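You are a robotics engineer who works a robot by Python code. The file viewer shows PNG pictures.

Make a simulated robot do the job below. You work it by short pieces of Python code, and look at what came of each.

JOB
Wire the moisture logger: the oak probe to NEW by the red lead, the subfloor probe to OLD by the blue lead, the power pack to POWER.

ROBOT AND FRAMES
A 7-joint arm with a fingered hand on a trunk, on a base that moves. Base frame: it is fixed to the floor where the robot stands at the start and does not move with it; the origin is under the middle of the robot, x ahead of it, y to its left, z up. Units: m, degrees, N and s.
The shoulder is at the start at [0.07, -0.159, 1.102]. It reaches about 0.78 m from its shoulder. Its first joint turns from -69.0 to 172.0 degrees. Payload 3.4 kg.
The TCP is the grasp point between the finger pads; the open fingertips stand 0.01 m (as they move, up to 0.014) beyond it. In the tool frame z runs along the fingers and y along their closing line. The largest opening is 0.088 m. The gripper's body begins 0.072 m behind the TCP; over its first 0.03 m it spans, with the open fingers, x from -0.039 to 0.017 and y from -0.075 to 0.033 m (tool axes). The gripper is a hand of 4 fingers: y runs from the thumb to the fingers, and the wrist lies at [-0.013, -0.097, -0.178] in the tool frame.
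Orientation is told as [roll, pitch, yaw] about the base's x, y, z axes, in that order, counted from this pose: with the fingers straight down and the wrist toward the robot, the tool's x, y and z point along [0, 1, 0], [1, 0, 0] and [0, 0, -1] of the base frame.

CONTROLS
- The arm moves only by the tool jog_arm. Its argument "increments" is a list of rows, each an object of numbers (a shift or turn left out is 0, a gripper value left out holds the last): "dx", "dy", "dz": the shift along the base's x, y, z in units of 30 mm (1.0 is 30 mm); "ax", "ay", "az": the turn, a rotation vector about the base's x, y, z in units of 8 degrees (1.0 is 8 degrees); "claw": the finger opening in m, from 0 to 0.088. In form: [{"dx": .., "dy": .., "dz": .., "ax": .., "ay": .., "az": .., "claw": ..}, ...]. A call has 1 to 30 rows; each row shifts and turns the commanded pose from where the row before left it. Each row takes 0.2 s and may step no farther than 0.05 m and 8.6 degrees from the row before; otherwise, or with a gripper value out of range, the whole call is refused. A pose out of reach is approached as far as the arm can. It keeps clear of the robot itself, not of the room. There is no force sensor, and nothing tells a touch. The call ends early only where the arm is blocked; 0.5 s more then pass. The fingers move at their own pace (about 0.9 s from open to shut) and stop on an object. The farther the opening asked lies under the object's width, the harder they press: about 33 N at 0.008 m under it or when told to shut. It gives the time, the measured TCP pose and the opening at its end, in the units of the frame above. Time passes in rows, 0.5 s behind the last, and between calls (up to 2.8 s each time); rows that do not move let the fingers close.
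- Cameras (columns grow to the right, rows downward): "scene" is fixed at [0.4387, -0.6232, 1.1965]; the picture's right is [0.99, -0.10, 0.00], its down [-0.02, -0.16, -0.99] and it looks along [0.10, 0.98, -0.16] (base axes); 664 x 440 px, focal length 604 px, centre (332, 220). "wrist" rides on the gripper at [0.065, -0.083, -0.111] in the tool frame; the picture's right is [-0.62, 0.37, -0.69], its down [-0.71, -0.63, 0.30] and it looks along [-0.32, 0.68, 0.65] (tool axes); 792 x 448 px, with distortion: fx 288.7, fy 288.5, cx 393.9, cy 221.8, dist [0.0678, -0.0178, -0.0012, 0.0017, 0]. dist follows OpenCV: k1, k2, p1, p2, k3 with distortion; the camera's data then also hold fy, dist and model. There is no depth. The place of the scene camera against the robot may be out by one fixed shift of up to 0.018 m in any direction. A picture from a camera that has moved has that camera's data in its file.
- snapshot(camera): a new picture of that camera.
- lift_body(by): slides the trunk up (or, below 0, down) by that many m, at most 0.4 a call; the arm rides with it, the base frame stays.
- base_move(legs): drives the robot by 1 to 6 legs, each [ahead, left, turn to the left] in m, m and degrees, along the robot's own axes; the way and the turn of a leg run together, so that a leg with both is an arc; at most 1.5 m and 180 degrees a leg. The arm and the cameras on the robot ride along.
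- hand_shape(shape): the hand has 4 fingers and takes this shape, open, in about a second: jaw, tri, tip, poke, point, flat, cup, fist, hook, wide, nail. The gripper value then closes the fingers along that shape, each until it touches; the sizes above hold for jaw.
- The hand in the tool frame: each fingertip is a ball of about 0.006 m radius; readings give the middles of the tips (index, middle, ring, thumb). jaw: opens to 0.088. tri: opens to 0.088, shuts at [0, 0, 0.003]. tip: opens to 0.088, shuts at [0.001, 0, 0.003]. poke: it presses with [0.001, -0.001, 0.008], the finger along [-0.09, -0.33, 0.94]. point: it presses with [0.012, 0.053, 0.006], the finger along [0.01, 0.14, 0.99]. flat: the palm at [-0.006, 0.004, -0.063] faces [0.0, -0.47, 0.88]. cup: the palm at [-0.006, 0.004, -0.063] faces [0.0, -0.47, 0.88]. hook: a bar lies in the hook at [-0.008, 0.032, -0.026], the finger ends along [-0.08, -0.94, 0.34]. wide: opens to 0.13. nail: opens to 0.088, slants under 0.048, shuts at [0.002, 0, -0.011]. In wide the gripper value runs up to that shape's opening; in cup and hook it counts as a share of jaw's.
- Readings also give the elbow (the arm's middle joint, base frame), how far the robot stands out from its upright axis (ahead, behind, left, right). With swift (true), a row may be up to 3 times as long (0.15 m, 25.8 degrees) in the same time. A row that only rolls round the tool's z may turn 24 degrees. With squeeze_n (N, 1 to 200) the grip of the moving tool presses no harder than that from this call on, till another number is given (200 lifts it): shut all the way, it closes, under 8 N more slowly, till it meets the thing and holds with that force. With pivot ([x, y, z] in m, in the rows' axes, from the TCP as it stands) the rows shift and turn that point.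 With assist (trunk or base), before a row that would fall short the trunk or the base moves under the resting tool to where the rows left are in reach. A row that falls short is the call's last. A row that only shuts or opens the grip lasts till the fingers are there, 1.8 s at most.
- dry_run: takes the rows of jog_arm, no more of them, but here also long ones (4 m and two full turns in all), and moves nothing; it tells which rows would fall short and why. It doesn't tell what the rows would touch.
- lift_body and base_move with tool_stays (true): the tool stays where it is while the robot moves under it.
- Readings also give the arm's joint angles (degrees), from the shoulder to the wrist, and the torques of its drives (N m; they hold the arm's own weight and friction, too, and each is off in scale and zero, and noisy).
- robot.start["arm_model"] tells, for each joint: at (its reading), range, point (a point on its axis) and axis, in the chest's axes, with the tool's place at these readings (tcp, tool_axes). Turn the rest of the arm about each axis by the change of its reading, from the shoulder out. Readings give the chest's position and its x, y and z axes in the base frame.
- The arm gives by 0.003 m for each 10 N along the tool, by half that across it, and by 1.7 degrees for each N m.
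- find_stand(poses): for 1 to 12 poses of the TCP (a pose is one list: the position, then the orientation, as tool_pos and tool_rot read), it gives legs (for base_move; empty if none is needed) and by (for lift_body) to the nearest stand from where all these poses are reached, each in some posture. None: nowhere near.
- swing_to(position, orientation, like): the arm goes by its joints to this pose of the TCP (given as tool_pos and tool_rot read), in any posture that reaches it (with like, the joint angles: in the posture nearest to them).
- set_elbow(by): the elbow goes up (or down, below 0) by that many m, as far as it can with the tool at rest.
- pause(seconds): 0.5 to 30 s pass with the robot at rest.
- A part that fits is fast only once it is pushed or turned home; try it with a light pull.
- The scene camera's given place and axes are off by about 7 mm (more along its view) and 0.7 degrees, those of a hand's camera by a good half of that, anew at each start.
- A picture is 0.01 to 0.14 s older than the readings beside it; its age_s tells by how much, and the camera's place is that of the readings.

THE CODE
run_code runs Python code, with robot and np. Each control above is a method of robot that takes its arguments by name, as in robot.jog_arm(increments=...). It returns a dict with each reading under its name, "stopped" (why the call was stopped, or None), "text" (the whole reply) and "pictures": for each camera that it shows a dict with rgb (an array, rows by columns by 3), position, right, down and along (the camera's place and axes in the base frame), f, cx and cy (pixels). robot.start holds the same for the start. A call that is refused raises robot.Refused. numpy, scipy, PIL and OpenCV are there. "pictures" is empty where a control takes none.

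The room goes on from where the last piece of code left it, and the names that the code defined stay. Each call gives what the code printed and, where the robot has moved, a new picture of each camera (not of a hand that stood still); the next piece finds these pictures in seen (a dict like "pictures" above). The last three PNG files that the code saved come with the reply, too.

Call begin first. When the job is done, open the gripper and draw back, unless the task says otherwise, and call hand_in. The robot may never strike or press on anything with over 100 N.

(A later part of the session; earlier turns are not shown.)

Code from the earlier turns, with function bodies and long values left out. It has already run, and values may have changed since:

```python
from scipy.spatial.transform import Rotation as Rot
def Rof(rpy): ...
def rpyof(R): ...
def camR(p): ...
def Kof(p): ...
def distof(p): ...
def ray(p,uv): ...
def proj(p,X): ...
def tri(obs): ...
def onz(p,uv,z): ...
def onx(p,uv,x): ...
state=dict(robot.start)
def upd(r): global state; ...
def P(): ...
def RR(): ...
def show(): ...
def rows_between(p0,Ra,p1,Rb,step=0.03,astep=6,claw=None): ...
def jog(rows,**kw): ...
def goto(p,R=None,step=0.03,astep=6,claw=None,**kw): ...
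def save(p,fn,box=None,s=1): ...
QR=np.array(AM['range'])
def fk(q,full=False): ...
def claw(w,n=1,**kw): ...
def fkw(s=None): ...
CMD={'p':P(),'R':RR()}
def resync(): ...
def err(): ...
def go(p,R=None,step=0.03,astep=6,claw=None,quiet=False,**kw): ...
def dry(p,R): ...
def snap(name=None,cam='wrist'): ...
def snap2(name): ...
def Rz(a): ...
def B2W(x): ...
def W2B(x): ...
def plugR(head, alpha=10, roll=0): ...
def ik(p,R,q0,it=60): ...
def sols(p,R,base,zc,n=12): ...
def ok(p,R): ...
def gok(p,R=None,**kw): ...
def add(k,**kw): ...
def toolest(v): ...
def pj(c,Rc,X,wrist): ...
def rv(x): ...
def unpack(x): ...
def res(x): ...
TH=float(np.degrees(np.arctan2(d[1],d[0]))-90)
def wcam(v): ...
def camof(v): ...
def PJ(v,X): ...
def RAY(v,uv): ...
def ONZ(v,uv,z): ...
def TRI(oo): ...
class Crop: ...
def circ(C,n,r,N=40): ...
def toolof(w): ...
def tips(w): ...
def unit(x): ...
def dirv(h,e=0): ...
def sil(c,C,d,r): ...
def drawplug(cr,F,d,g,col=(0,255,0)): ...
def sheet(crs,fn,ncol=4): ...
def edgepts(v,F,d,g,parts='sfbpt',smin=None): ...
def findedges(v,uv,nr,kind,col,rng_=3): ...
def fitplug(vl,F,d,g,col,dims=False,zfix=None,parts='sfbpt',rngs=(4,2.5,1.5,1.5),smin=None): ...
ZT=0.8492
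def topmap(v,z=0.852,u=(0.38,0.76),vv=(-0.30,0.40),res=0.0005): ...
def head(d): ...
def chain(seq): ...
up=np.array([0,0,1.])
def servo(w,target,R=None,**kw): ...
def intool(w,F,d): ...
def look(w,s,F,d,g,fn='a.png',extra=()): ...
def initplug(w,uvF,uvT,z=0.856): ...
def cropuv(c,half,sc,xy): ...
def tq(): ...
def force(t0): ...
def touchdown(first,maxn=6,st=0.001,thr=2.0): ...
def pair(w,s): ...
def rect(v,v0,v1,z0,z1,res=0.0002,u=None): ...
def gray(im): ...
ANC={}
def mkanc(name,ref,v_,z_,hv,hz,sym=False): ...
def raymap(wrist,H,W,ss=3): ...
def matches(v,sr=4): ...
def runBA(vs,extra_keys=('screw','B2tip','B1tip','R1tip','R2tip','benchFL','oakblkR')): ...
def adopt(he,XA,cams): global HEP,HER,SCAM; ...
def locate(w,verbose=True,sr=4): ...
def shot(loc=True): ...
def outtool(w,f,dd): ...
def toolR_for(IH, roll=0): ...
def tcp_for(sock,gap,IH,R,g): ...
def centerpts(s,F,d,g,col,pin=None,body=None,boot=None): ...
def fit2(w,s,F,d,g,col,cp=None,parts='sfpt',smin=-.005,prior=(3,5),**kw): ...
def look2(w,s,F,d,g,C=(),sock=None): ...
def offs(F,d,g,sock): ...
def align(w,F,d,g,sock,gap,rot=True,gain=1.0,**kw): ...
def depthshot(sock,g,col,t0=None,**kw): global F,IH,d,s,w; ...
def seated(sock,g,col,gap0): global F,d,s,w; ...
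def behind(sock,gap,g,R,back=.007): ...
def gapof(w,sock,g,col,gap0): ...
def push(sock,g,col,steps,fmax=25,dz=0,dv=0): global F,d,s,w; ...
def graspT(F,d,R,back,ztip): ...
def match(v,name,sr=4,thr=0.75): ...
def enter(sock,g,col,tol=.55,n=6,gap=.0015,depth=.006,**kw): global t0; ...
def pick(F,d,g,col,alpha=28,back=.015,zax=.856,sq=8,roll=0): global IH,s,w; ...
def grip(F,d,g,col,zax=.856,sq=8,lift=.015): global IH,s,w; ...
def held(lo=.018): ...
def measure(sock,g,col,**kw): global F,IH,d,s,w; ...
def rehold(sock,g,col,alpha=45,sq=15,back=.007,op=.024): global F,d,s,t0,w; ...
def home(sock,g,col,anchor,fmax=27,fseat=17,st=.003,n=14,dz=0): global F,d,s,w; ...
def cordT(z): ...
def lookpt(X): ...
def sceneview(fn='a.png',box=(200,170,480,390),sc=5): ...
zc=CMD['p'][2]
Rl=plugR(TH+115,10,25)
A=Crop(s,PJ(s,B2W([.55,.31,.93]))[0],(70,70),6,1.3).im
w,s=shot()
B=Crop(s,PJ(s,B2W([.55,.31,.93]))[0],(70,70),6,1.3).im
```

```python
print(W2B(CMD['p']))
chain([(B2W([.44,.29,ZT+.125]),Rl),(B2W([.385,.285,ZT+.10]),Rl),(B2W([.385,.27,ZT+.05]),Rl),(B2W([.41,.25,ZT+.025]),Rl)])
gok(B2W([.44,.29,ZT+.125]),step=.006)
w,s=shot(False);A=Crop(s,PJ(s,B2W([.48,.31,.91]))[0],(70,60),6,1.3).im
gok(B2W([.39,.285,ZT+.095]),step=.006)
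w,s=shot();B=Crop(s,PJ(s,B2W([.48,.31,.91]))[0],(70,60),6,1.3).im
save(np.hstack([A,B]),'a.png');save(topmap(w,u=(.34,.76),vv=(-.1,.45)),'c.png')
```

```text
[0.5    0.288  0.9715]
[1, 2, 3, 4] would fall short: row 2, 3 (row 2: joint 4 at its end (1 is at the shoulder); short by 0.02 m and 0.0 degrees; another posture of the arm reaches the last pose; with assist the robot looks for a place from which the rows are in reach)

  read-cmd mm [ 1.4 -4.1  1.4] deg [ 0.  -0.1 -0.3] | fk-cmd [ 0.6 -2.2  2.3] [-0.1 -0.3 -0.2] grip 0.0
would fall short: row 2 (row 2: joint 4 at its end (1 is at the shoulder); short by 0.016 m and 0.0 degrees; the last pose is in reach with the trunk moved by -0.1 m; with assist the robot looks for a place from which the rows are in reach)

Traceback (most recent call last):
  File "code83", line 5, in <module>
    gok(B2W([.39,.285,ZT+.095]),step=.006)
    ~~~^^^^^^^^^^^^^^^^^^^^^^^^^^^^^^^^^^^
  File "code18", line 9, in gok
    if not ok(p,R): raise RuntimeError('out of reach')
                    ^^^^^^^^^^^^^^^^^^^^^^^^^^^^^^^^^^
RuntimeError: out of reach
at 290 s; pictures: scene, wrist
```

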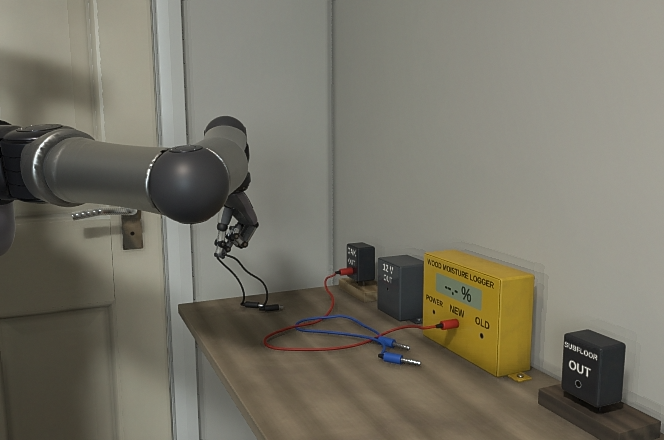

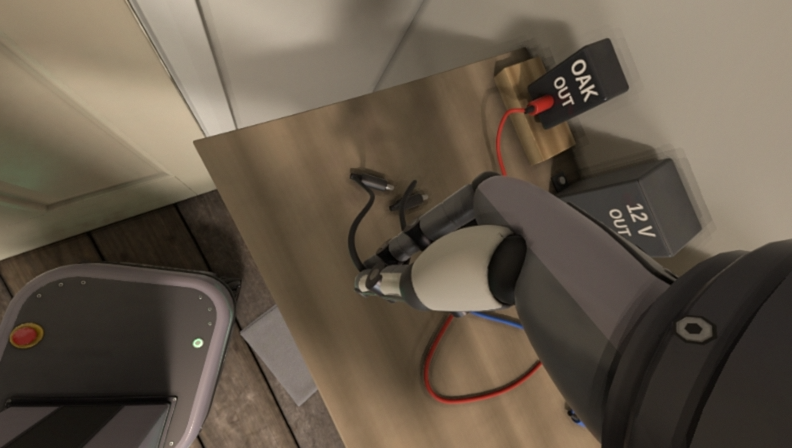

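```python
w,s=shot();B=Crop(s,PJ(s,B2W([.48,.31,.91]))[0],(60,50),8,1.3).im;A=Crop(w,(385,215),(60,66),6,1.3).im
sheet([A,B],'a.png');show()
for al,ro,hd in((10,25,115),(10,0,115),(10,-15,115),(-10,0,115),(25,0,115),(10,0,90),(10,-15,90),(-10,25,90),(10,40,115)):
    R_=plugR(TH+hd,al,ro);print(al,ro,hd,W2B(R_[:,2]).round(2),W2B(R_@np.array([-.013,-.097,-.178])).round(3));chain([(B2W([.38,.285,ZT+.085]),R_),(B2W([.41,.25,ZT+.025]),R_)])
```

```text
locate n=3 shift [ 0.3 -0.2 -0.1] rms px 0.06 sd [0.31 0.24 0.28]
t 290.5 pos [0.3259, 0.4111, 0.9756] rot [9.9, 24.9, 43.3] grip 0.0 q [99.3, 116.1, 90.3, 135.7, 89.2, 84.9, -126.5] base [-0.0689, 0.2395, 72.1] chest [-0.0683, 0.2376, 1.1425] elbow [0.324, 0.0816, 1.1255]
10 25 115 [-0.45 -0.02 -0.89] [ 0.005 -0.046  0.198]
[1, 2] would fall short: row 1, 2 (row 1: joint 4 at its end (1 is at the shoulder); short by 0.028 m and 0.0 degrees; another posture of the arm reaches the last pose; with assist the robot looks for a place from which the rows are in reach)

10 0 115 [-0.07  0.16 -0.98] [-0.069 -0.081  0.173]
[2, 3] would fall short: row 1, 2, 3 (row 1: joint 4 at its end (1 is at the shoulder); short by 0.018 m and 6.0 degrees; the last pose is in reach with the trunk moved by -0.3 m; with assist the robot looks for a place from which the rows are in reach)

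10 -15 115 [ 0.16  0.27 -0.95] [-0.107 -0.098  0.142]
[3, 4] would fall short: row 1, 2, 3, 4 (row 1: joint 4 at its end (1 is at the shoulder); short by 0.01 m and 6.0 degrees; the last pose is in reach with the trunk moved by -0.35 m; with assist the robot looks for a place from which the rows are in reach)

-10 0 115 [ 0.07 -0.16 -0.98] [-0.096 -0.025  0.178]
[3, 4] would fall short: row 1, 2, 3, 4 (row 1: joint 4 at its end (1 is at the shoulder); short by 0.008 m and 3.0 degrees; the last pose is in reach with the trunk moved by -0.3 m; with assist the robot looks for a place from which the rows are in reach)

25 0 115 [-0.18  0.38 -0.91] [-0.051 -0.12   0.156]
[2, 3] would fall short: row 1, 2, 3 (row 1: joint 4 at its end (1 is at the shoulder); short by 0.015 m and 6.0 degrees; the last pose is in reach with the trunk moved by 0.05 m; with assist the robot looks for a place from which the rows are in reach)

10 0 90 [-0.    0.17 -0.98] [-0.097 -0.044  0.173]
[3, 4] would fall short: row 1, 2, 3, 4 (row 1: joint 4 at its end (1 is at the shoulder); short by 0.008 m and 4.0 degrees; the last pose is in reach with the trunk moved by -0.3 m; with assist the robot looks for a place from which the rows are in reach)

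10 -15 90 [ 0.25  0.17 -0.95] [-0.138 -0.044  0.142]
[4, 5] would fall short: row 1, 2, 3, 4, 5 (row 1: joint 4 at its end (1 is at the shoulder); short by 0.006 m and 4.0 degrees; the last pose is in reach with the trunk moved by -0.55 m; with assist the robot looks for a place from which the rows are in reach)

-10 25 90 [-0.42 -0.17 -0.89] [-0.013  0.018  0.202]
[2, 3] would fall short: row 2, 3 (row 2: joint 4 at its end (1 is at the shoulder); short by 0.035 m and 11.0 degrees; another posture of the arm reaches the last pose; with assist the robot looks for a place from which the rows are in reach)

10 40 115 [-0.65 -0.11 -0.75] [ 0.052 -0.024  0.195]
[1, 2] every row is in reach
at 290 s; pictures: scene, wrist, a.png
```

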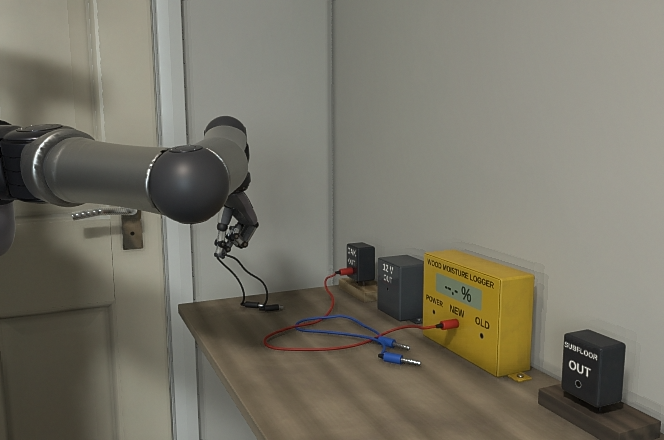

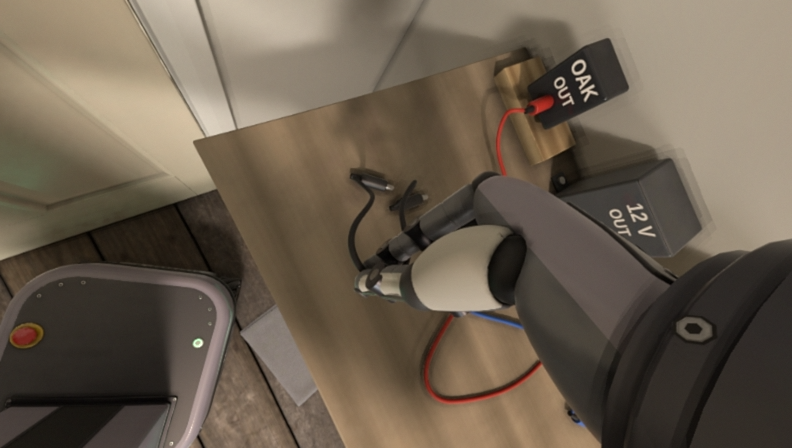

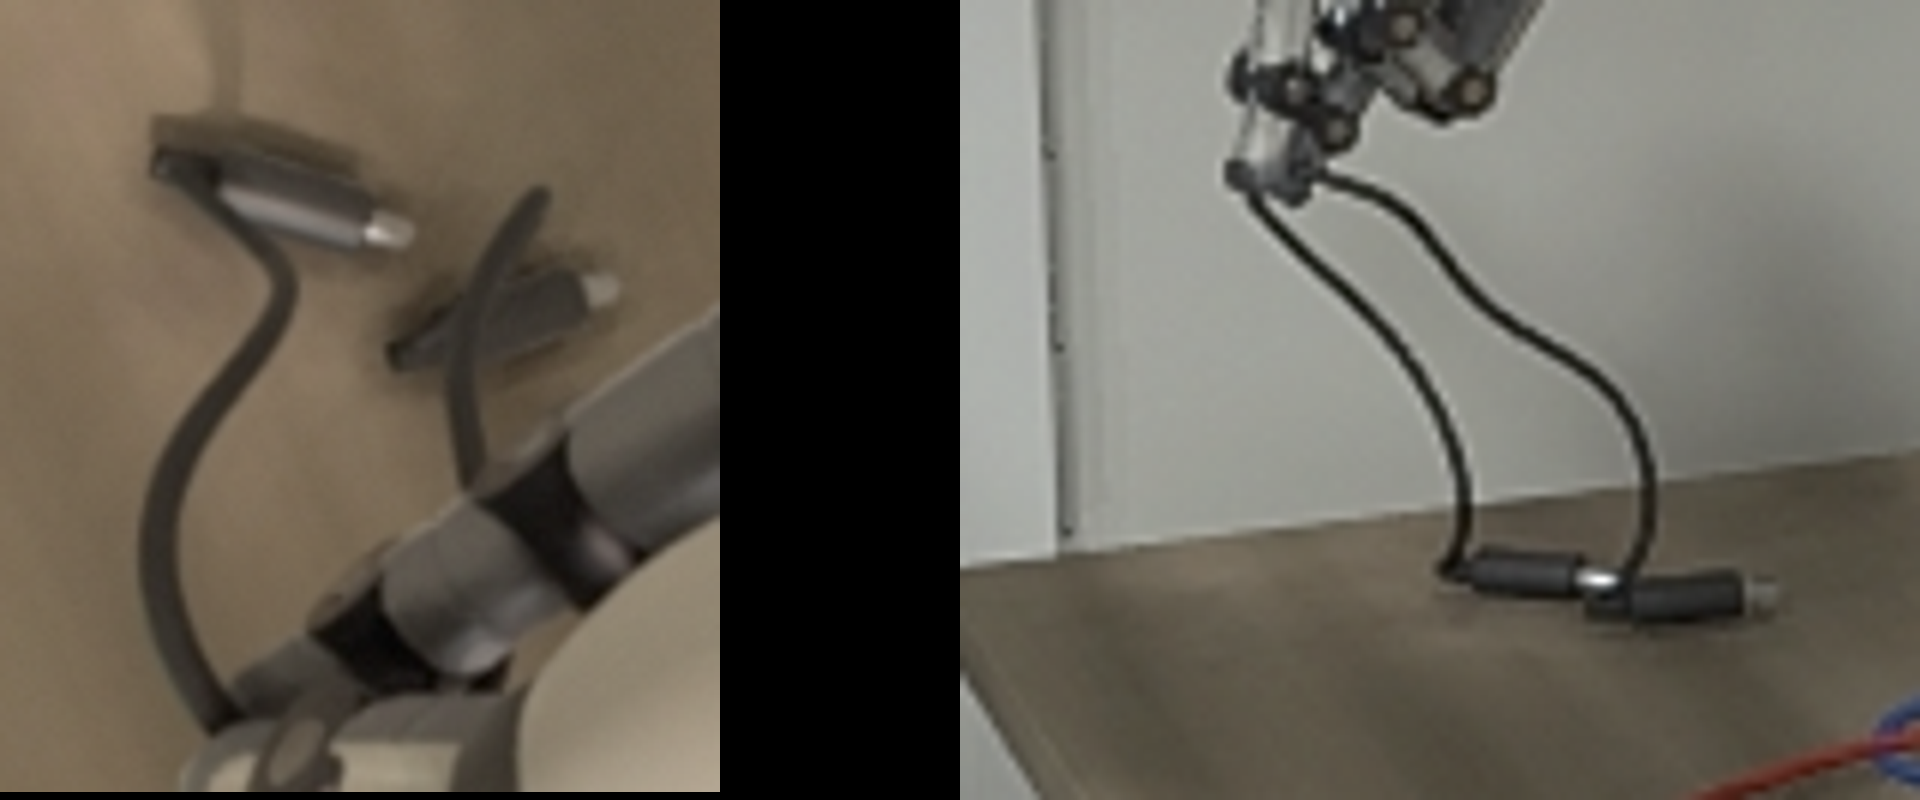

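```python
Rl=plugR(TH+115,10,42)
chain([(B2W([.38,.275,ZT+.085]),Rl),(B2W([.372,.245,ZT+.045]),Rl),(B2W([.405,.24,ZT+.02]),Rl)])
gok(B2W([.385,.275,ZT+.085]),Rl,step=.006,astep=2)
w,s=shot(False);A=Crop(s,PJ(s,B2W([.45,.29,.89]))[0],(70,60),6,1.3).im
gok(B2W([.378,.245,ZT+.045]),step=.006)
w,s=shot();B=Crop(s,PJ(s,B2W([.45,.29,.89]))[0],(70,60),6,1.3).im
save(np.hstack([A,B]),'a.png');save(topmap(w,u=(.34,.76),vv=(-.1,.45)),'c.png')
```

```text
[2, 3, 4] every row is in reach

  read-cmd mm [ 3.6 -4.7  2.9] deg [-0.1 -0.4 -0.2] | fk-cmd [ 0.7 -2.8  3.5] [-0.2 -0.4 -0.2] grip 0.0
  read-cmd mm [ 1.1 -4.6  2.5] deg [-0.  -0.2 -0.3] | fk-cmd [-0.4 -2.4  3.8] [-0.1 -0.3 -0.2] grip 0.0
locate: no features
at 296 s; pictures: scene, wrist, a.png, c.png
```

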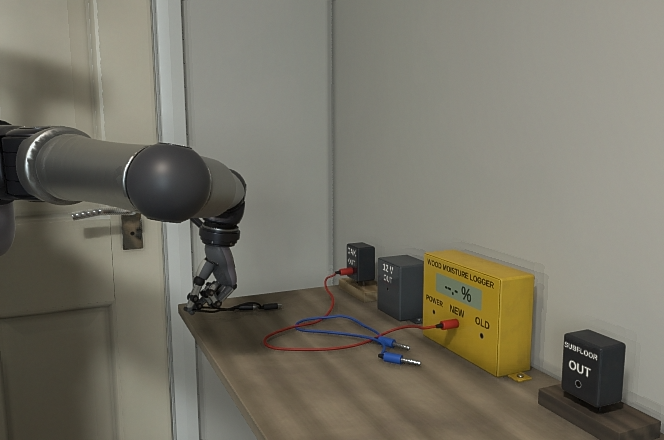

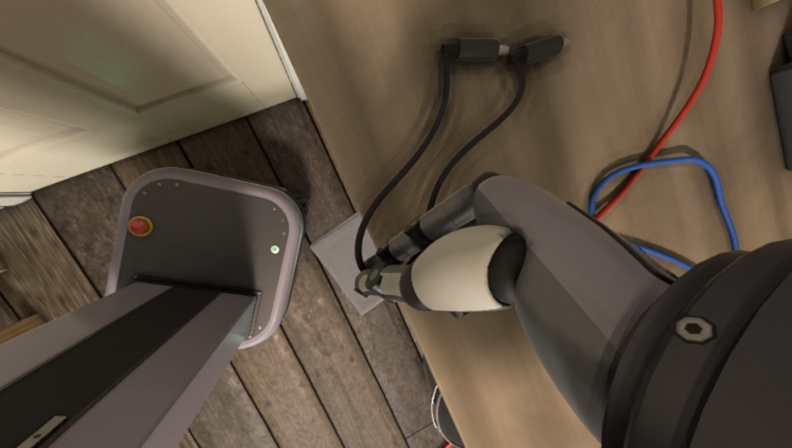

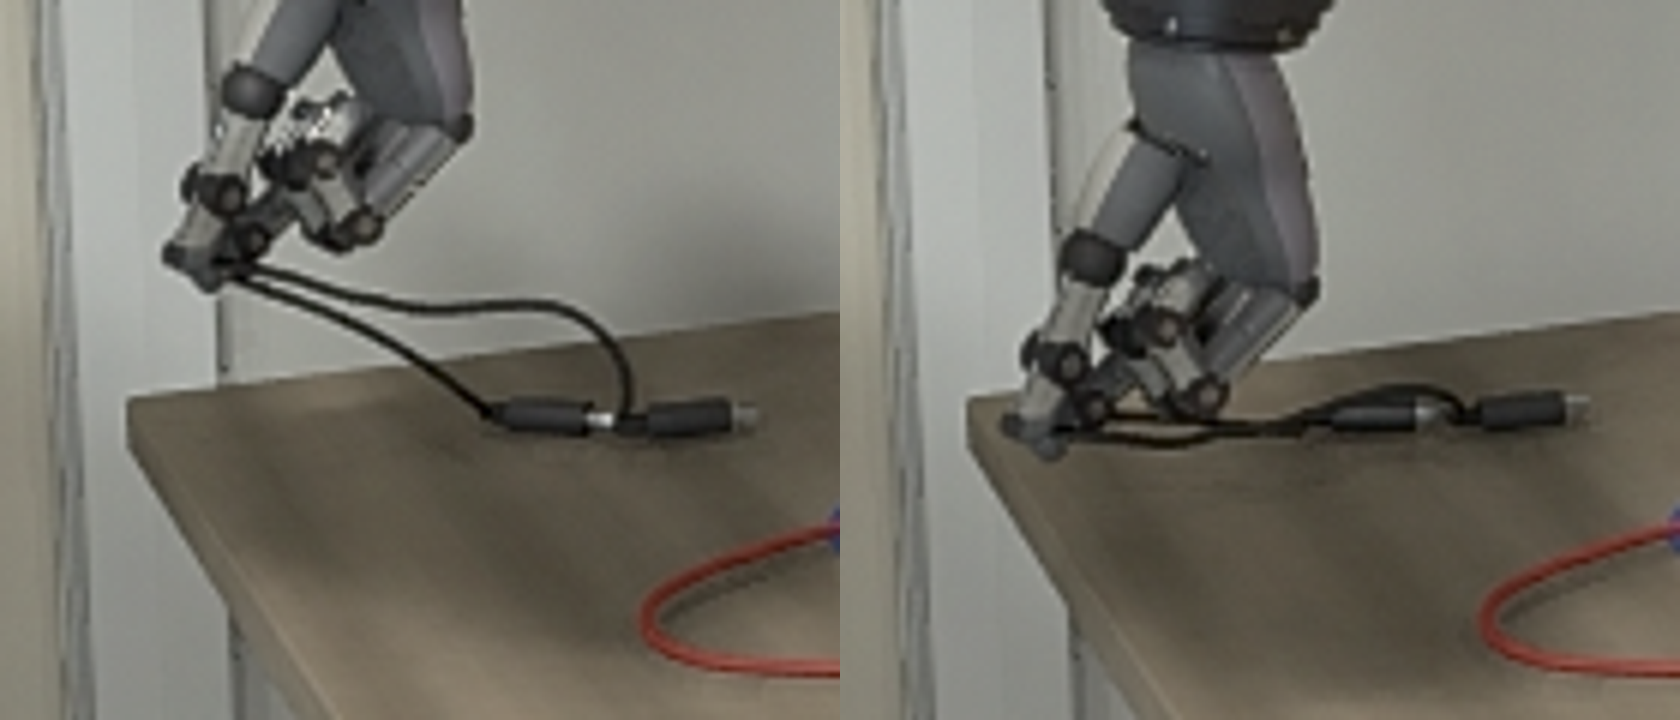

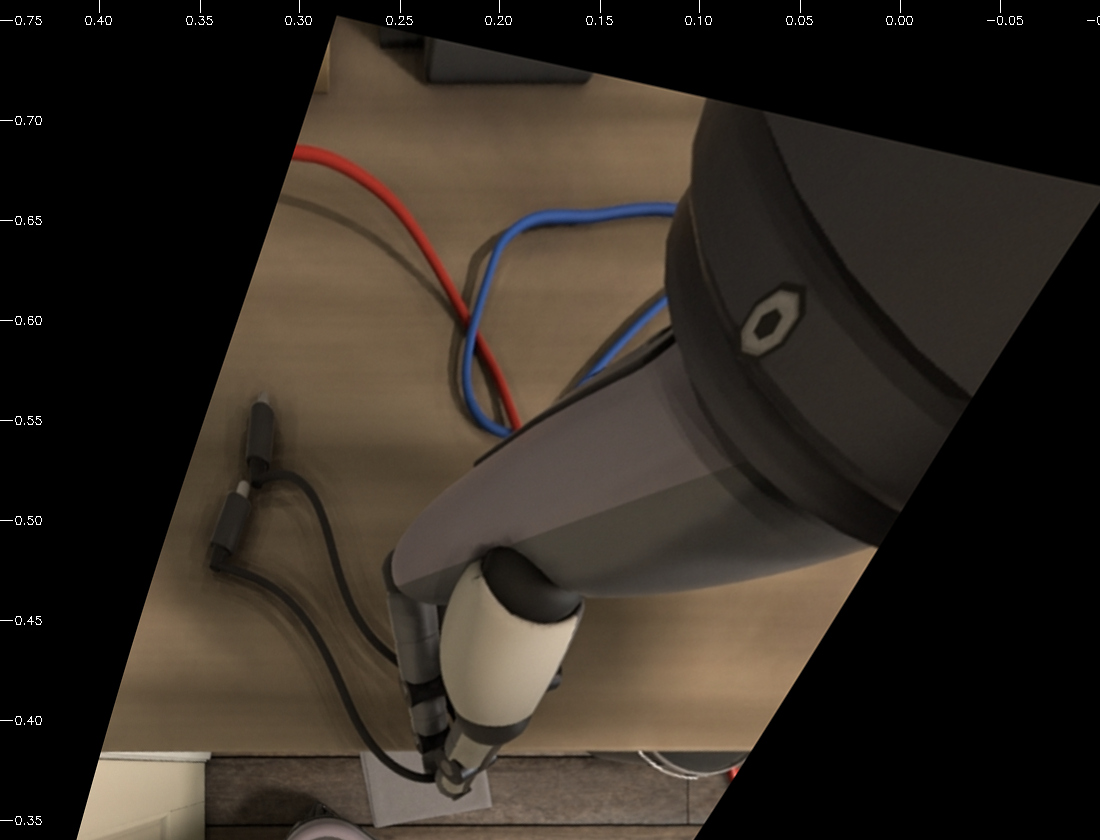

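```python
Rl=plugR(TH+115,10,30)
chain([(B2W([.422,.222,ZT+.035]),Rl),(B2W([.422,.222,ZT+.016]),Rl)])
gok(B2W([.422,.222,ZT+.035]),Rl,step=.006,astep=2)
gok(B2W([.422,.222,ZT+.016]),step=.004)
claw(.024);robot.pause(seconds=.5)
w,s=shot(False);A=Crop(s,PJ(s,B2W([.47,.27,.89]))[0],(70,60),6,1.3).im
gok(CMD['p']+.04*up,step=.005)
w,s=shot();B=Crop(s,PJ(s,B2W([.47,.27,.89]))[0],(70,60),6,1.3).im
save(np.hstack([A,B]),'a.png');save(topmap(w,u=(.34,.76),vv=(-.1,.45)),'c.png')
```

```text
[1, 2] every row is in reach

  read-cmd mm [ 0.9 -3.9  0.7] deg [-0.4  0.2 -0.2] | fk-cmd [-0.1 -2.9  3.5] [-0.4  0.  -0.3] grip 0.0
  read-cmd mm [ 1.7 -3.5 -1.1] deg [-0.4  0.2 -0.2] | fk-cmd [ 1.2 -3.5  2.8] [-0.4  0.1 -0.3] grip 0.0
  read-cmd mm [ 1.2 -4.3  0.9] deg [-0.4  0.2 -0.2] | fk-cmd [ 0.9 -3.4  1.5] [-0.4  0.1 -0.2] grip 0.0269
locate n=2 shift [ 0.1 -0.1  0.2] rms px 0.03 sd [0.53 0.26 0.31]
at 304 s; pictures: scene, wrist, a.png, c.png
```

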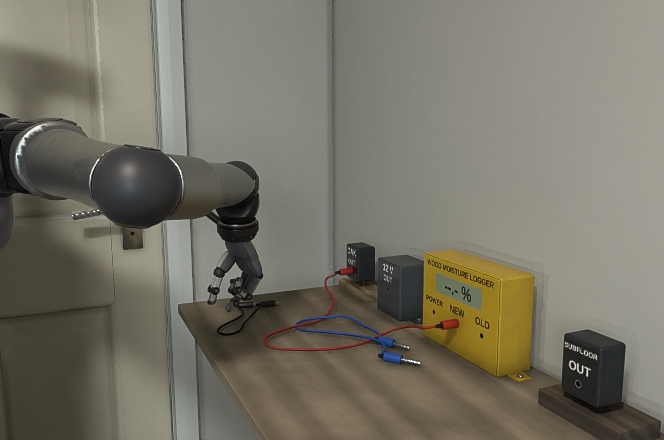

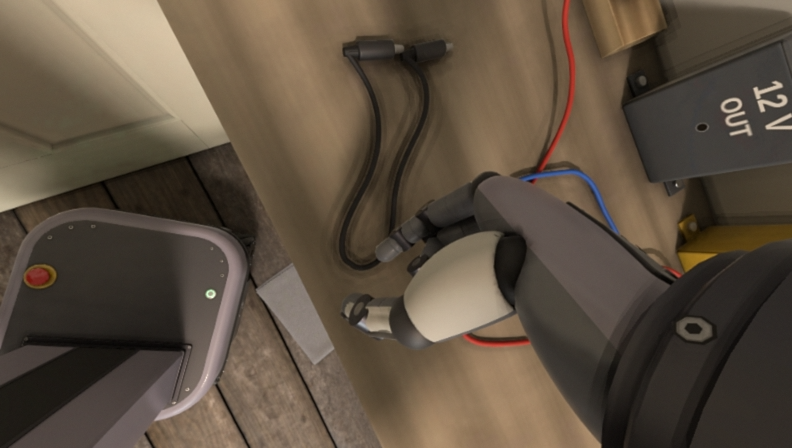

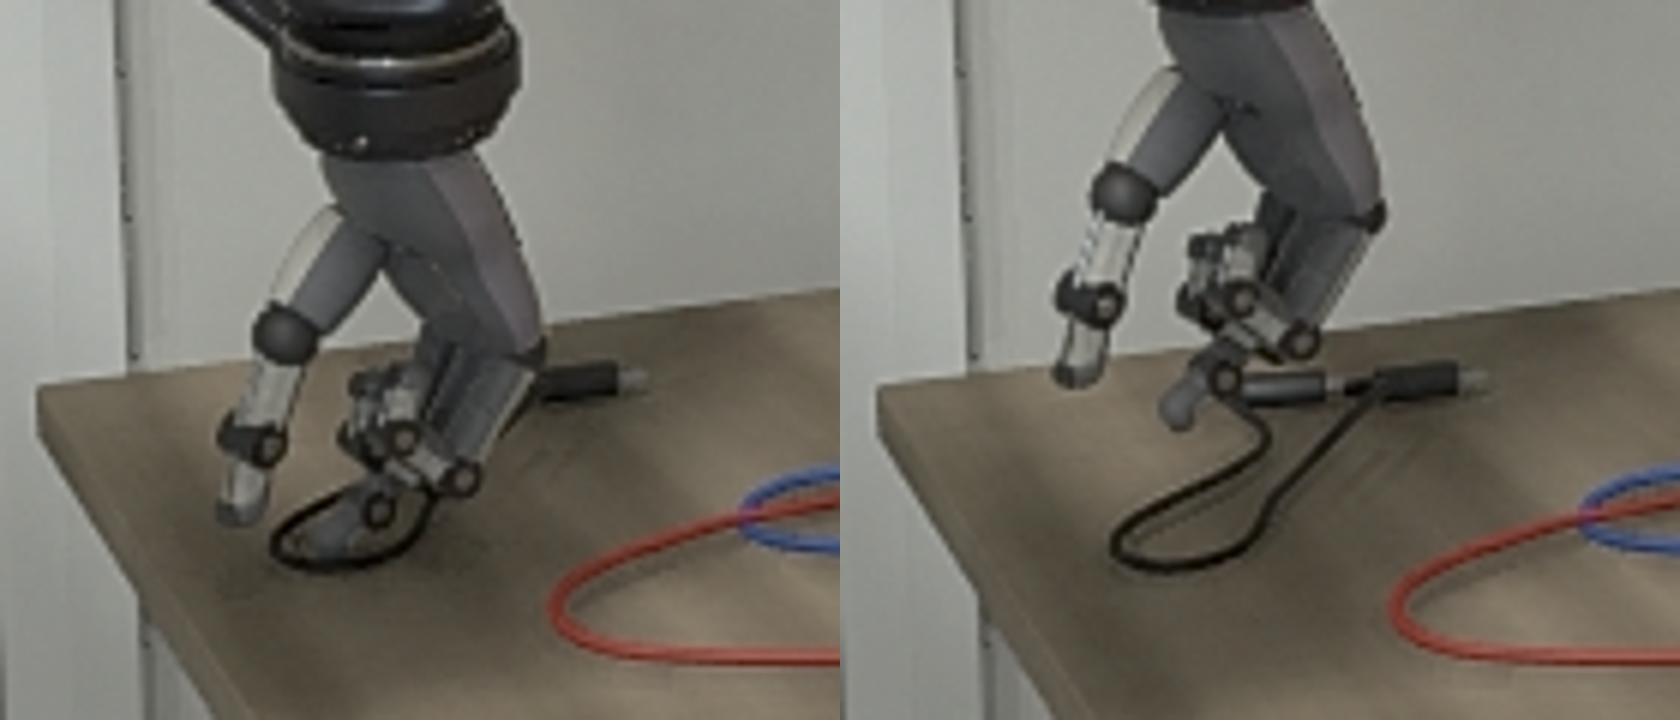

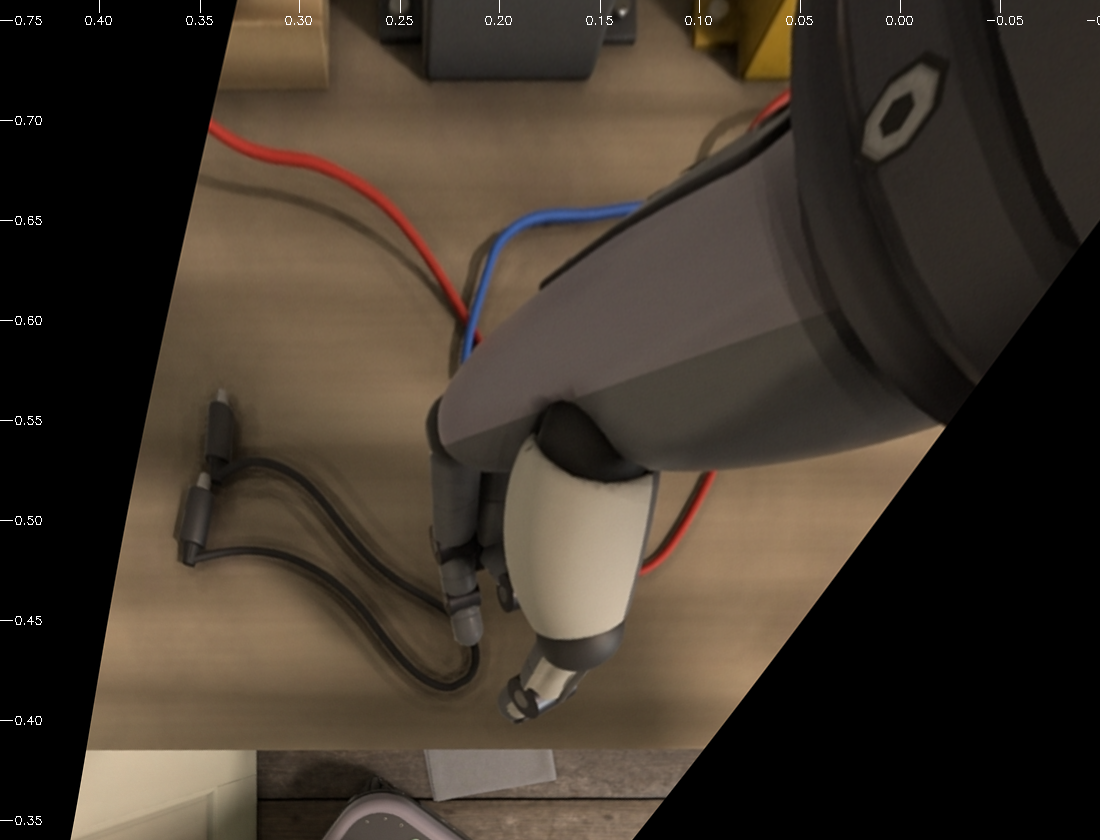

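```python
gok(B2W([.47,.22,1.0]),plugR(TH+100,10,10),step=.012,astep=4)
show();print(QR)
import time
poses={'B1':(B2W([.61,0.0,ZT+.01]),plugR(TH-55,28)),'B2':(B2W([.64,.063,ZT+.01]),plugR(TH-63,28)),'SUBa':(B2W([.65,-.249,.90]),plugR(TH,28)),'SUBb':(B2W([.69,-.249,.90]),plugR(TH,45)),'OLDa':(B2W([.65,-.074,.90]),plugR(TH,28)),'OLDb':(B2W([.69,-.074,.90]),plugR(TH,45))}
t_=time.time()
for (bu,bv,hd) in((.02,.245,72),(.02,.1,72),(.02,0,72),(.02,-.1,72)):
    b=B2W([bu,bv,0]);print('base',bu,bv,hd)
    for k,(p,R) in poses.items():
        so=sols(p,R,(b[0],b[1],hd),1.14,n=6);print('  ',k,so[:1])
print(time.time()-t_)
```

```text
read-cmd mm [ 0.3 -3.7  0.3] deg [-0.3  0.2 -0.3] | fk-cmd [ 0.  -2.5  2.2] [-0.3  0.1 -0.3] grip 0.0268
t 306.3 pos [0.3756, 0.3547, 1.0003] rot [9.8, 10.3, 28.3] grip 0.0268 q [101.9, 135.8, 95.9, 141.6, 80.7, 81.7, -127.0] base [-0.0689, 0.2395, 72.1] chest [-0.0682, 0.2362, 1.143] elbow [0.2512, 0.0193, 1.1077]
[[ -66.  170.]
 [ -23.  147.]
 [-147.  147.]
 [   2.  144.]
 [-164.  164.]
 [-115.  115.]
 [-172.  172.]]
base 0.02 0.245 72
   B1 [(44.0, array([ 84.,  21., -70.,  81.,  45., -58., 125.]), 1.1)]
   B2 [(10.0, array([100.,  85.,  51.,  65.,  83., 105.,  15.]), 1.13)]
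   SUBa [(15.0, array([114., 132.,  79.,  61.,  38.,  57., -85.]), 1.07)]
   SUBb [(18.0, array([106., 129.,  68.,  58.,  38.,  35., -60.]), 1.09)]
   OLDa [(33.0, array([137.,  44., -69.,  97.,  32.,   6.,  55.]), 1.27)]
   OLDb [(43.0, array([127.,  47., -64.,  95.,  10.,  21.,  93.]), 1.23)]
base 0.02 0.1 72
   B1 [(14.0, array([125.,  77.,  21.,  81.,  92., 101.,  26.]), 1.16)]
   B2 [(12.0, array([ 109.,   51.,   13.,   58.,  -55.,  -93., -160.]), 1.17)]
   SUBa [(31.0, array([139.,  49., -73.,  93.,  20.,   5.,  64.]), 1.26)]
   SUBb [(22.0, array([ 77., 125.,  70.,  91.,  30.,  52., -16.]), 1.16)]
   OLDa [(35.0, array([125.,  22., -55., 109.,  95.,   7.,  12.]), 1.27)]
   OLDb [(33.0, array([ 21., 112., 114., 106.,  41.,  69.,  10.]), 1.22)]
base 0.02 0 72
   B1 [(25.0, array([115.,  49.,  12.,  72., 121.,  90.,  26.]), 1.2)]
   B2 [(11.0, array([  94.,   37.,   24.,   36.,  -48., -103., -161.]), 1.13)]
   SUBa [(39.0, array([128.,  33., -62., 105.,  46.,   6.,  52.]), 1.27)]
   SUBb [(42.0, array([118.,  34., -58., 102.,  19.,  20.,  96.]), 1.23)]
   OLDa [(35.0, array([126.,  12., -43., 108., 124.,  19.,  -8.]), 1.28)]
   OLDb [(39.0, array([127.,  24., -35., 105.,  77.,  35.,  40.]), 1.27)]
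base 0.02 -0.1 72
   B1 [(19.0, array([102.,  33.,  19.,  52., 132.,  96.,  24.]), 1.16)]
   B2 []
   SUBa [(35.0, array([117.,  13., -57., 109.,   6.,  -3., 110.]), 1.25)]
   SUBb [(37.0, array([ 125.,   26.,  -46.,  107., -122.,  -26., -122.]), 1.26)]
   OLDa [(15.0, array([113.,  -8., -47., 100.,   1., -27., 134.]), 1.23)]
   OLDb [(13.0, array([ 79.,  78.,  80.,  98.,  39., 102.,   4.]), 1.12)]
2.121765375137329
at 306 s; pictures: scene, wrist
```

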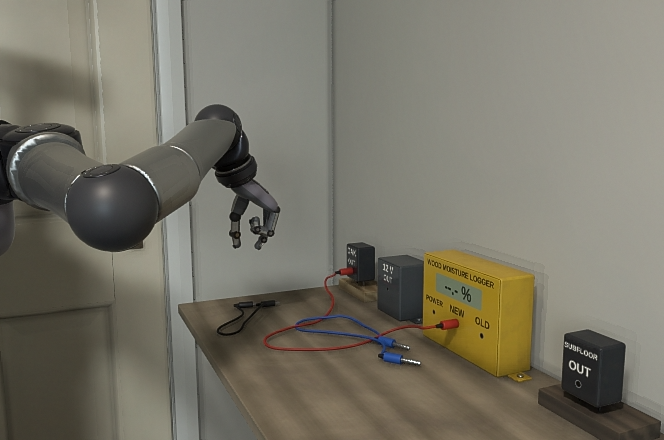

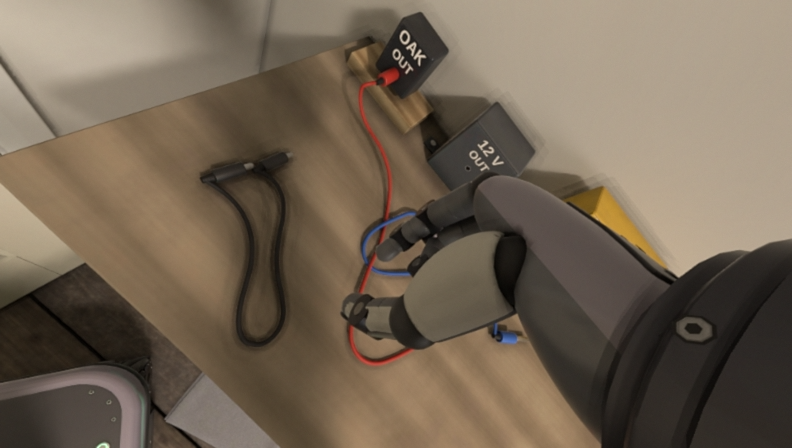

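```python
h0=(B2W([.56,.12,1.02]),plugR(TH+40,20))
h1=(B2W([.58,.05,.98]),plugR(TH-20,25))
h2=(B2W([.61,.0,.92]),plugR(TH-55,28))
chain([h0,h1,h2,poses['B1'],h2,poses['SUBa'],poses['SUBb']])
chain([h0,h1,h2,poses['B2'],h2,poses['OLDa'],poses['OLDb']])
r=robot.find_stand(poses=[list(map(float,p))+list(map(float,Rot.from_matrix(R@np.array([[0,1,0],[1,0,0],[0,0,-1.]]).T).as_euler('xyz',degrees=True))) for p,R in poses.values()]);print(r['text'][:500])
print(Rot.from_matrix(RR()@np.array([[0,1,0],[1,0,0],[0,0,-1.]]).T).as_euler('xyz',degrees=True),state['tool_rot'])
```

```text
[5, 10, 13, 14, 15, 19, 21] every row is in reach

[5, 10, 13, 15, 17, 21, 23] every row is in reach

legs: [[0.0, -0.075, 0.0]]
by: 0.0
[ 9.8 10.3 28.3] [9.8, 10.3, 28.3]
at 306 s; pictures: scene, wrist
```

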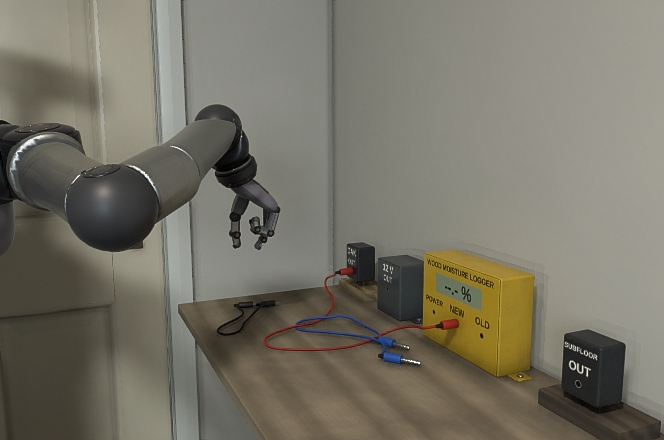

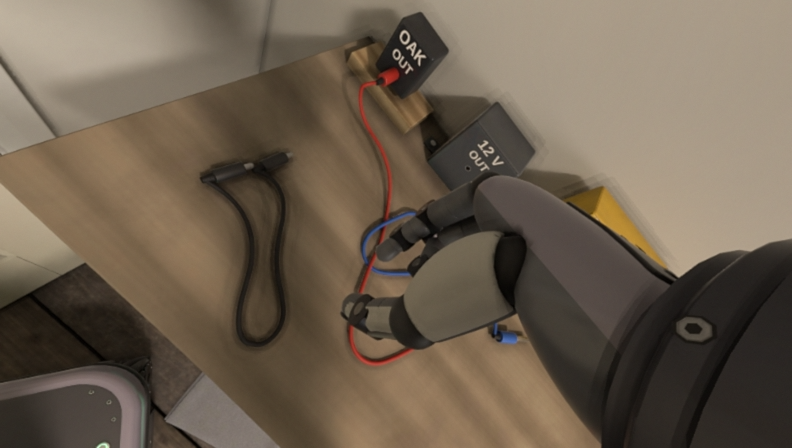

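```python
gok(*h0,step=.015,astep=5);gok(*h1,step=.015,astep=5);show()
gok(B2W([.585,.02,.935]),plugR(TH-45,28),step=.012,astep=4);show()
w,s=shot();save(topmap(w,u=(.45,.76),vv=(-.2,.25),res=.0003),'c.png');save(s,'a.png',(300,240,500,400),6)
```

```text
read-cmd mm [ 0.5 -1.5 -0.1] deg [ 0.   0.4 -0.2] | fk-cmd [ 0.1 -2.4  1.5] [ 0.1  0.3 -0.1] grip 0.0268
  read-cmd mm [ 0.6 -2.1  0.5] deg [ 0.4  0.4 -0.2] | fk-cmd [ 1.6 -2.1  0.2] [ 0.2  0.4 -0.2] grip 0.0268
t 312.5 pos [0.5344, 0.2303, 0.9805] rot [24.6, 0.4, -91.6] grip 0.0268 q [68.9, 119.9, 100.8, 115.0, 63.0, 106.9, -14.2] base [-0.0689, 0.2395, 72.1] chest [-0.0663, 0.2363, 1.1445] elbow [0.3131, 0.0738, 1.1934]
  read-cmd mm [ 0.6 -3.6 -1.2] deg [ 0.1  0.2 -0.3] | fk-cmd [ 1.1 -3.8 -0.6] [ 0.1  0.1 -0.4] grip 0.0268
t 314.5 pos [0.5487, 0.202, 0.9338] rot [27.8, 0.0, -116.7] grip 0.0268 q [70.0, 111.1, 92.2, 99.0, 68.6, 109.7, 5.1] base [-0.0689, 0.2395, 72.1] chest [-0.0663, 0.2363, 1.1445] elbow [0.3397, 0.108, 1.1738]
locate n=2 shift [-0.  -0.1  0.1] rms px 0.02 sd [0.21 0.36 0.37]
at 315 s; pictures: scene, wrist, c.png, a.png
```

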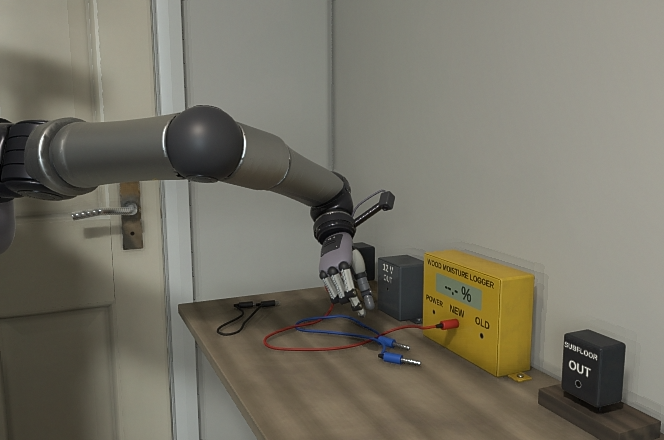

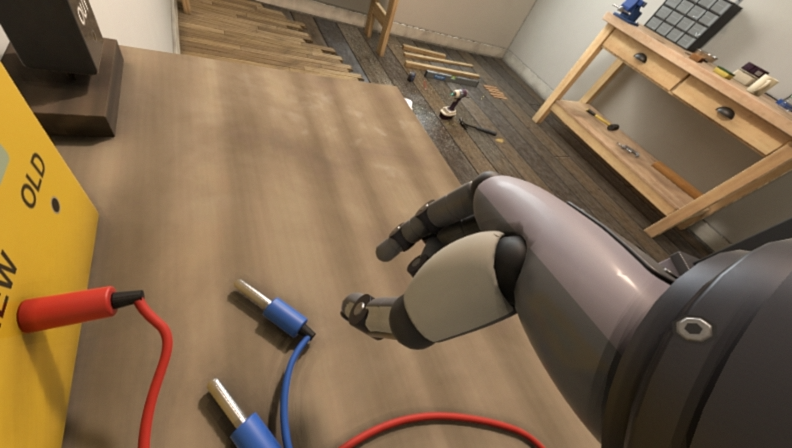

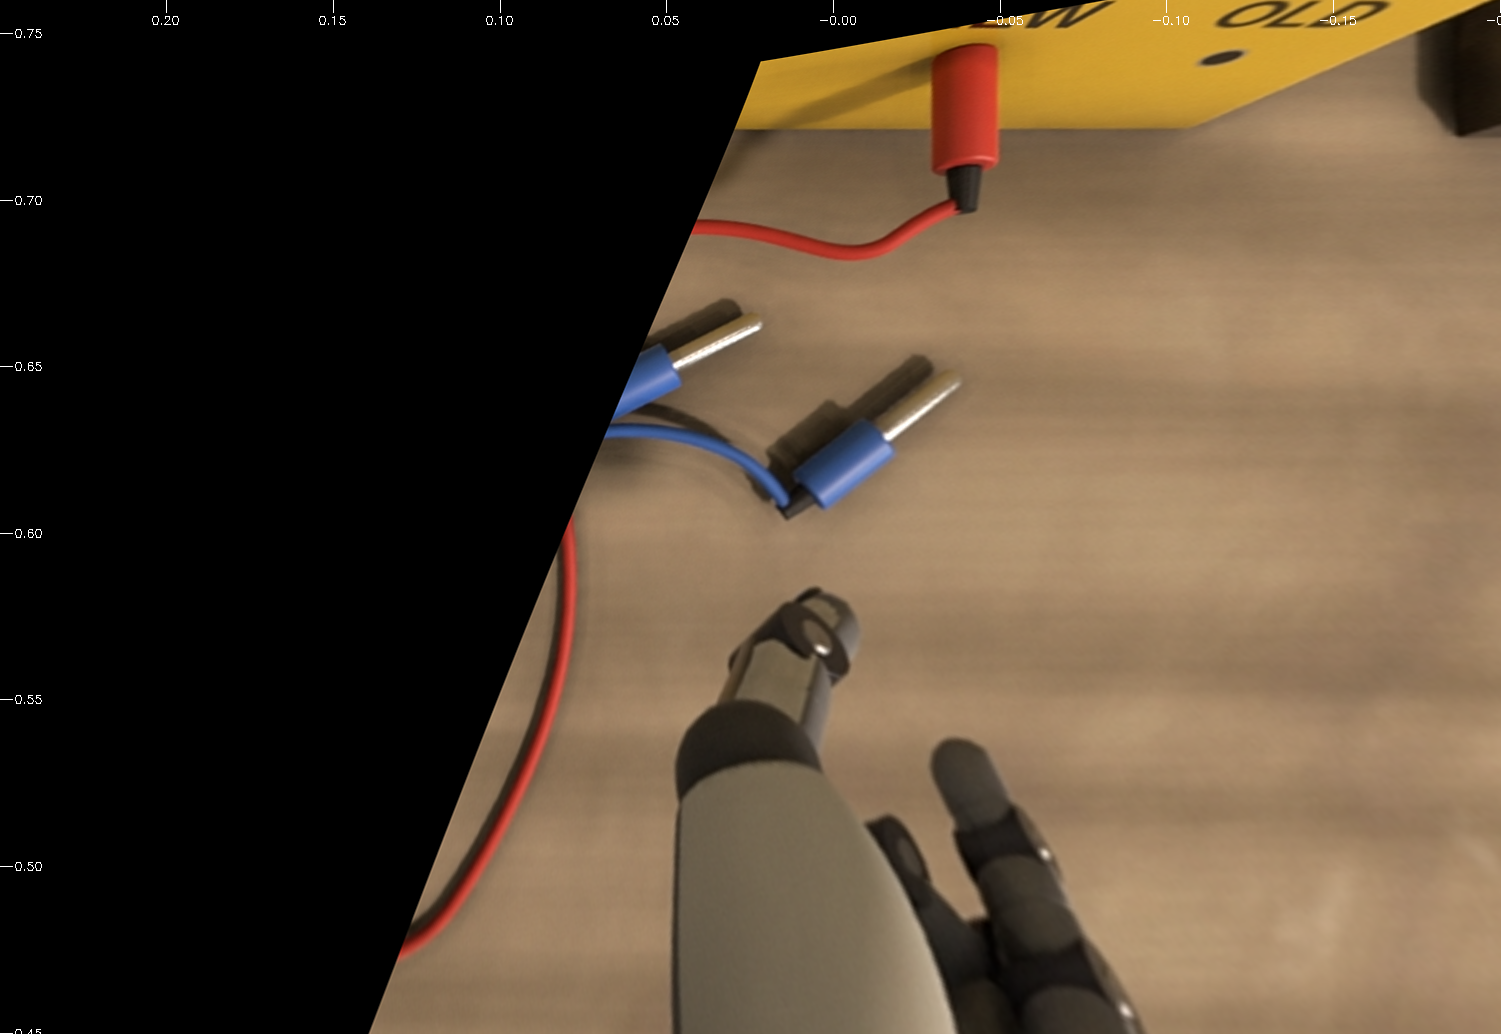

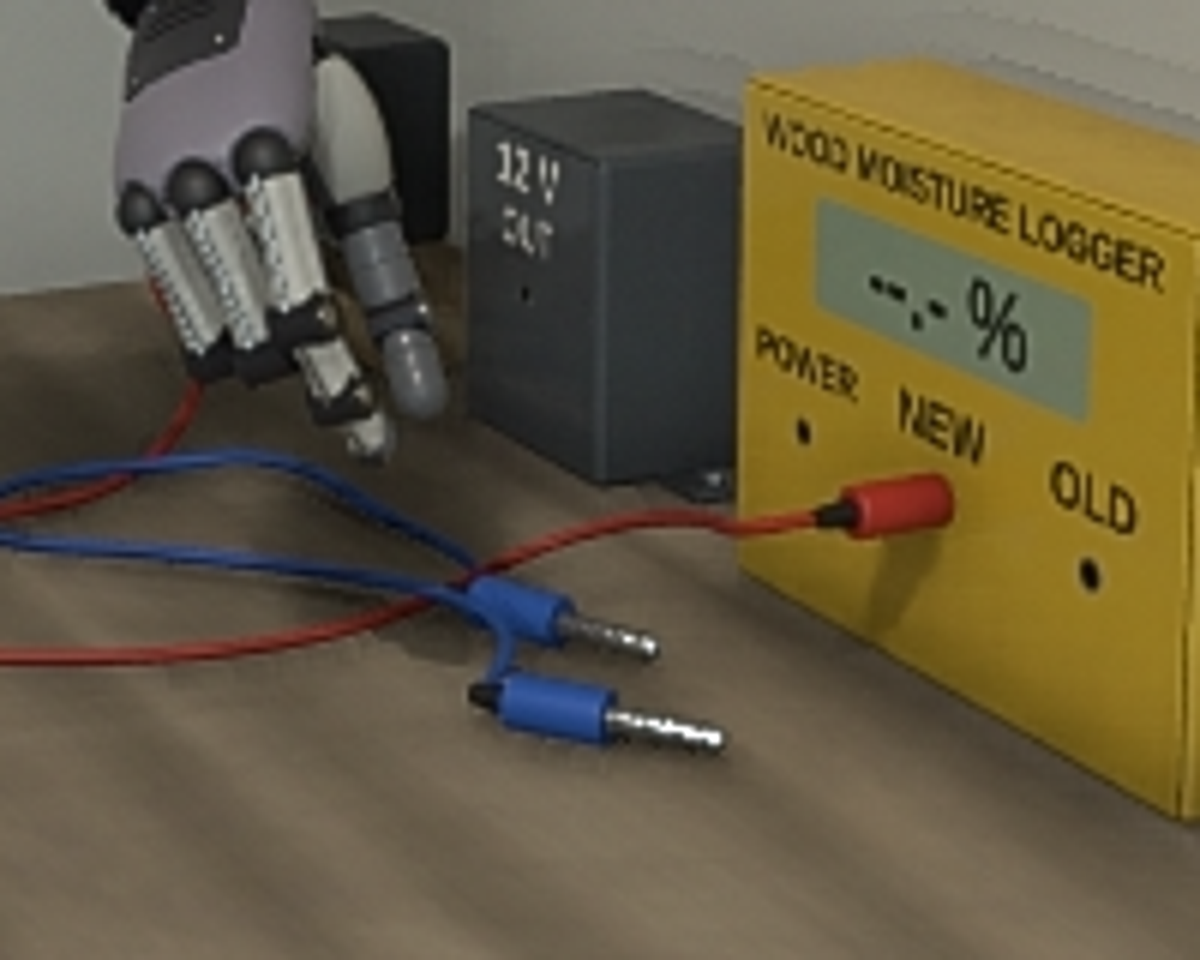

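```python
import linecache
ks=[k for k in linecache.cache if k.startswith('code')]
gok(B2W([.565,.15,.94]),plugR(TH-15,12),step=.015,astep=4);w,s=shot();wa=w;show()
gok(B2W([.58,.21,.925]),plugR(TH-15,12),step=.015);w,s=shot();wb=w;show()
save(wa,'a.png',s=2);save(wb,'b.png',s=2);save(topmap(wb,z=.853,u=(.45,.76),vv=(0,.35),res=.0003),'c.png')
```

```text
read-cmd mm [ 0.8 -3.8 -0.3] deg [ 0.2  0.5 -0.3] | fk-cmd [ 1.1 -2.4  0.6] [ 0.3  0.4 -0.3] grip 0.0268
locate n=2 shift [0.1 0.  0. ] rms px 0.01 sd [0.26 0.4  0.37]
t 316.9 pos [0.4884, 0.3186, 0.9397] rot [11.5, 0.2, -86.7] grip 0.0268 q [73.9, 103.8, 97.3, 111.9, 71.7, 114.5, -11.7] base [-0.0689, 0.2395, 72.1] chest [-0.0664, 0.2365, 1.1445] elbow [0.3566, 0.1344, 1.1609]
  read-cmd mm [ 1.7 -1.9 -1.3] deg [ 0.2  0.5 -0.4] | fk-cmd [ 1.4 -2.1 -1.1] [ 0.2  0.4 -0.4] grip 0.0268
locate n=1 shift [-0.   0.1 -0.1] rms px 0.0 sd [0.27 0.29 0.48]
t 318.6 pos [0.4844, 0.3821, 0.9237] rot [11.5, 0.2, -86.8] grip 0.0268 q [74.5, 91.0, 95.8, 103.9, 72.2, 115.7, -6.5] base [-0.0689, 0.2395, 72.1] chest [-0.0674, 0.2372, 1.1485] elbow [0.3765, 0.1916, 1.1462]
at 319 s; pictures: scene, wrist, a.png, b.png, c.png
```

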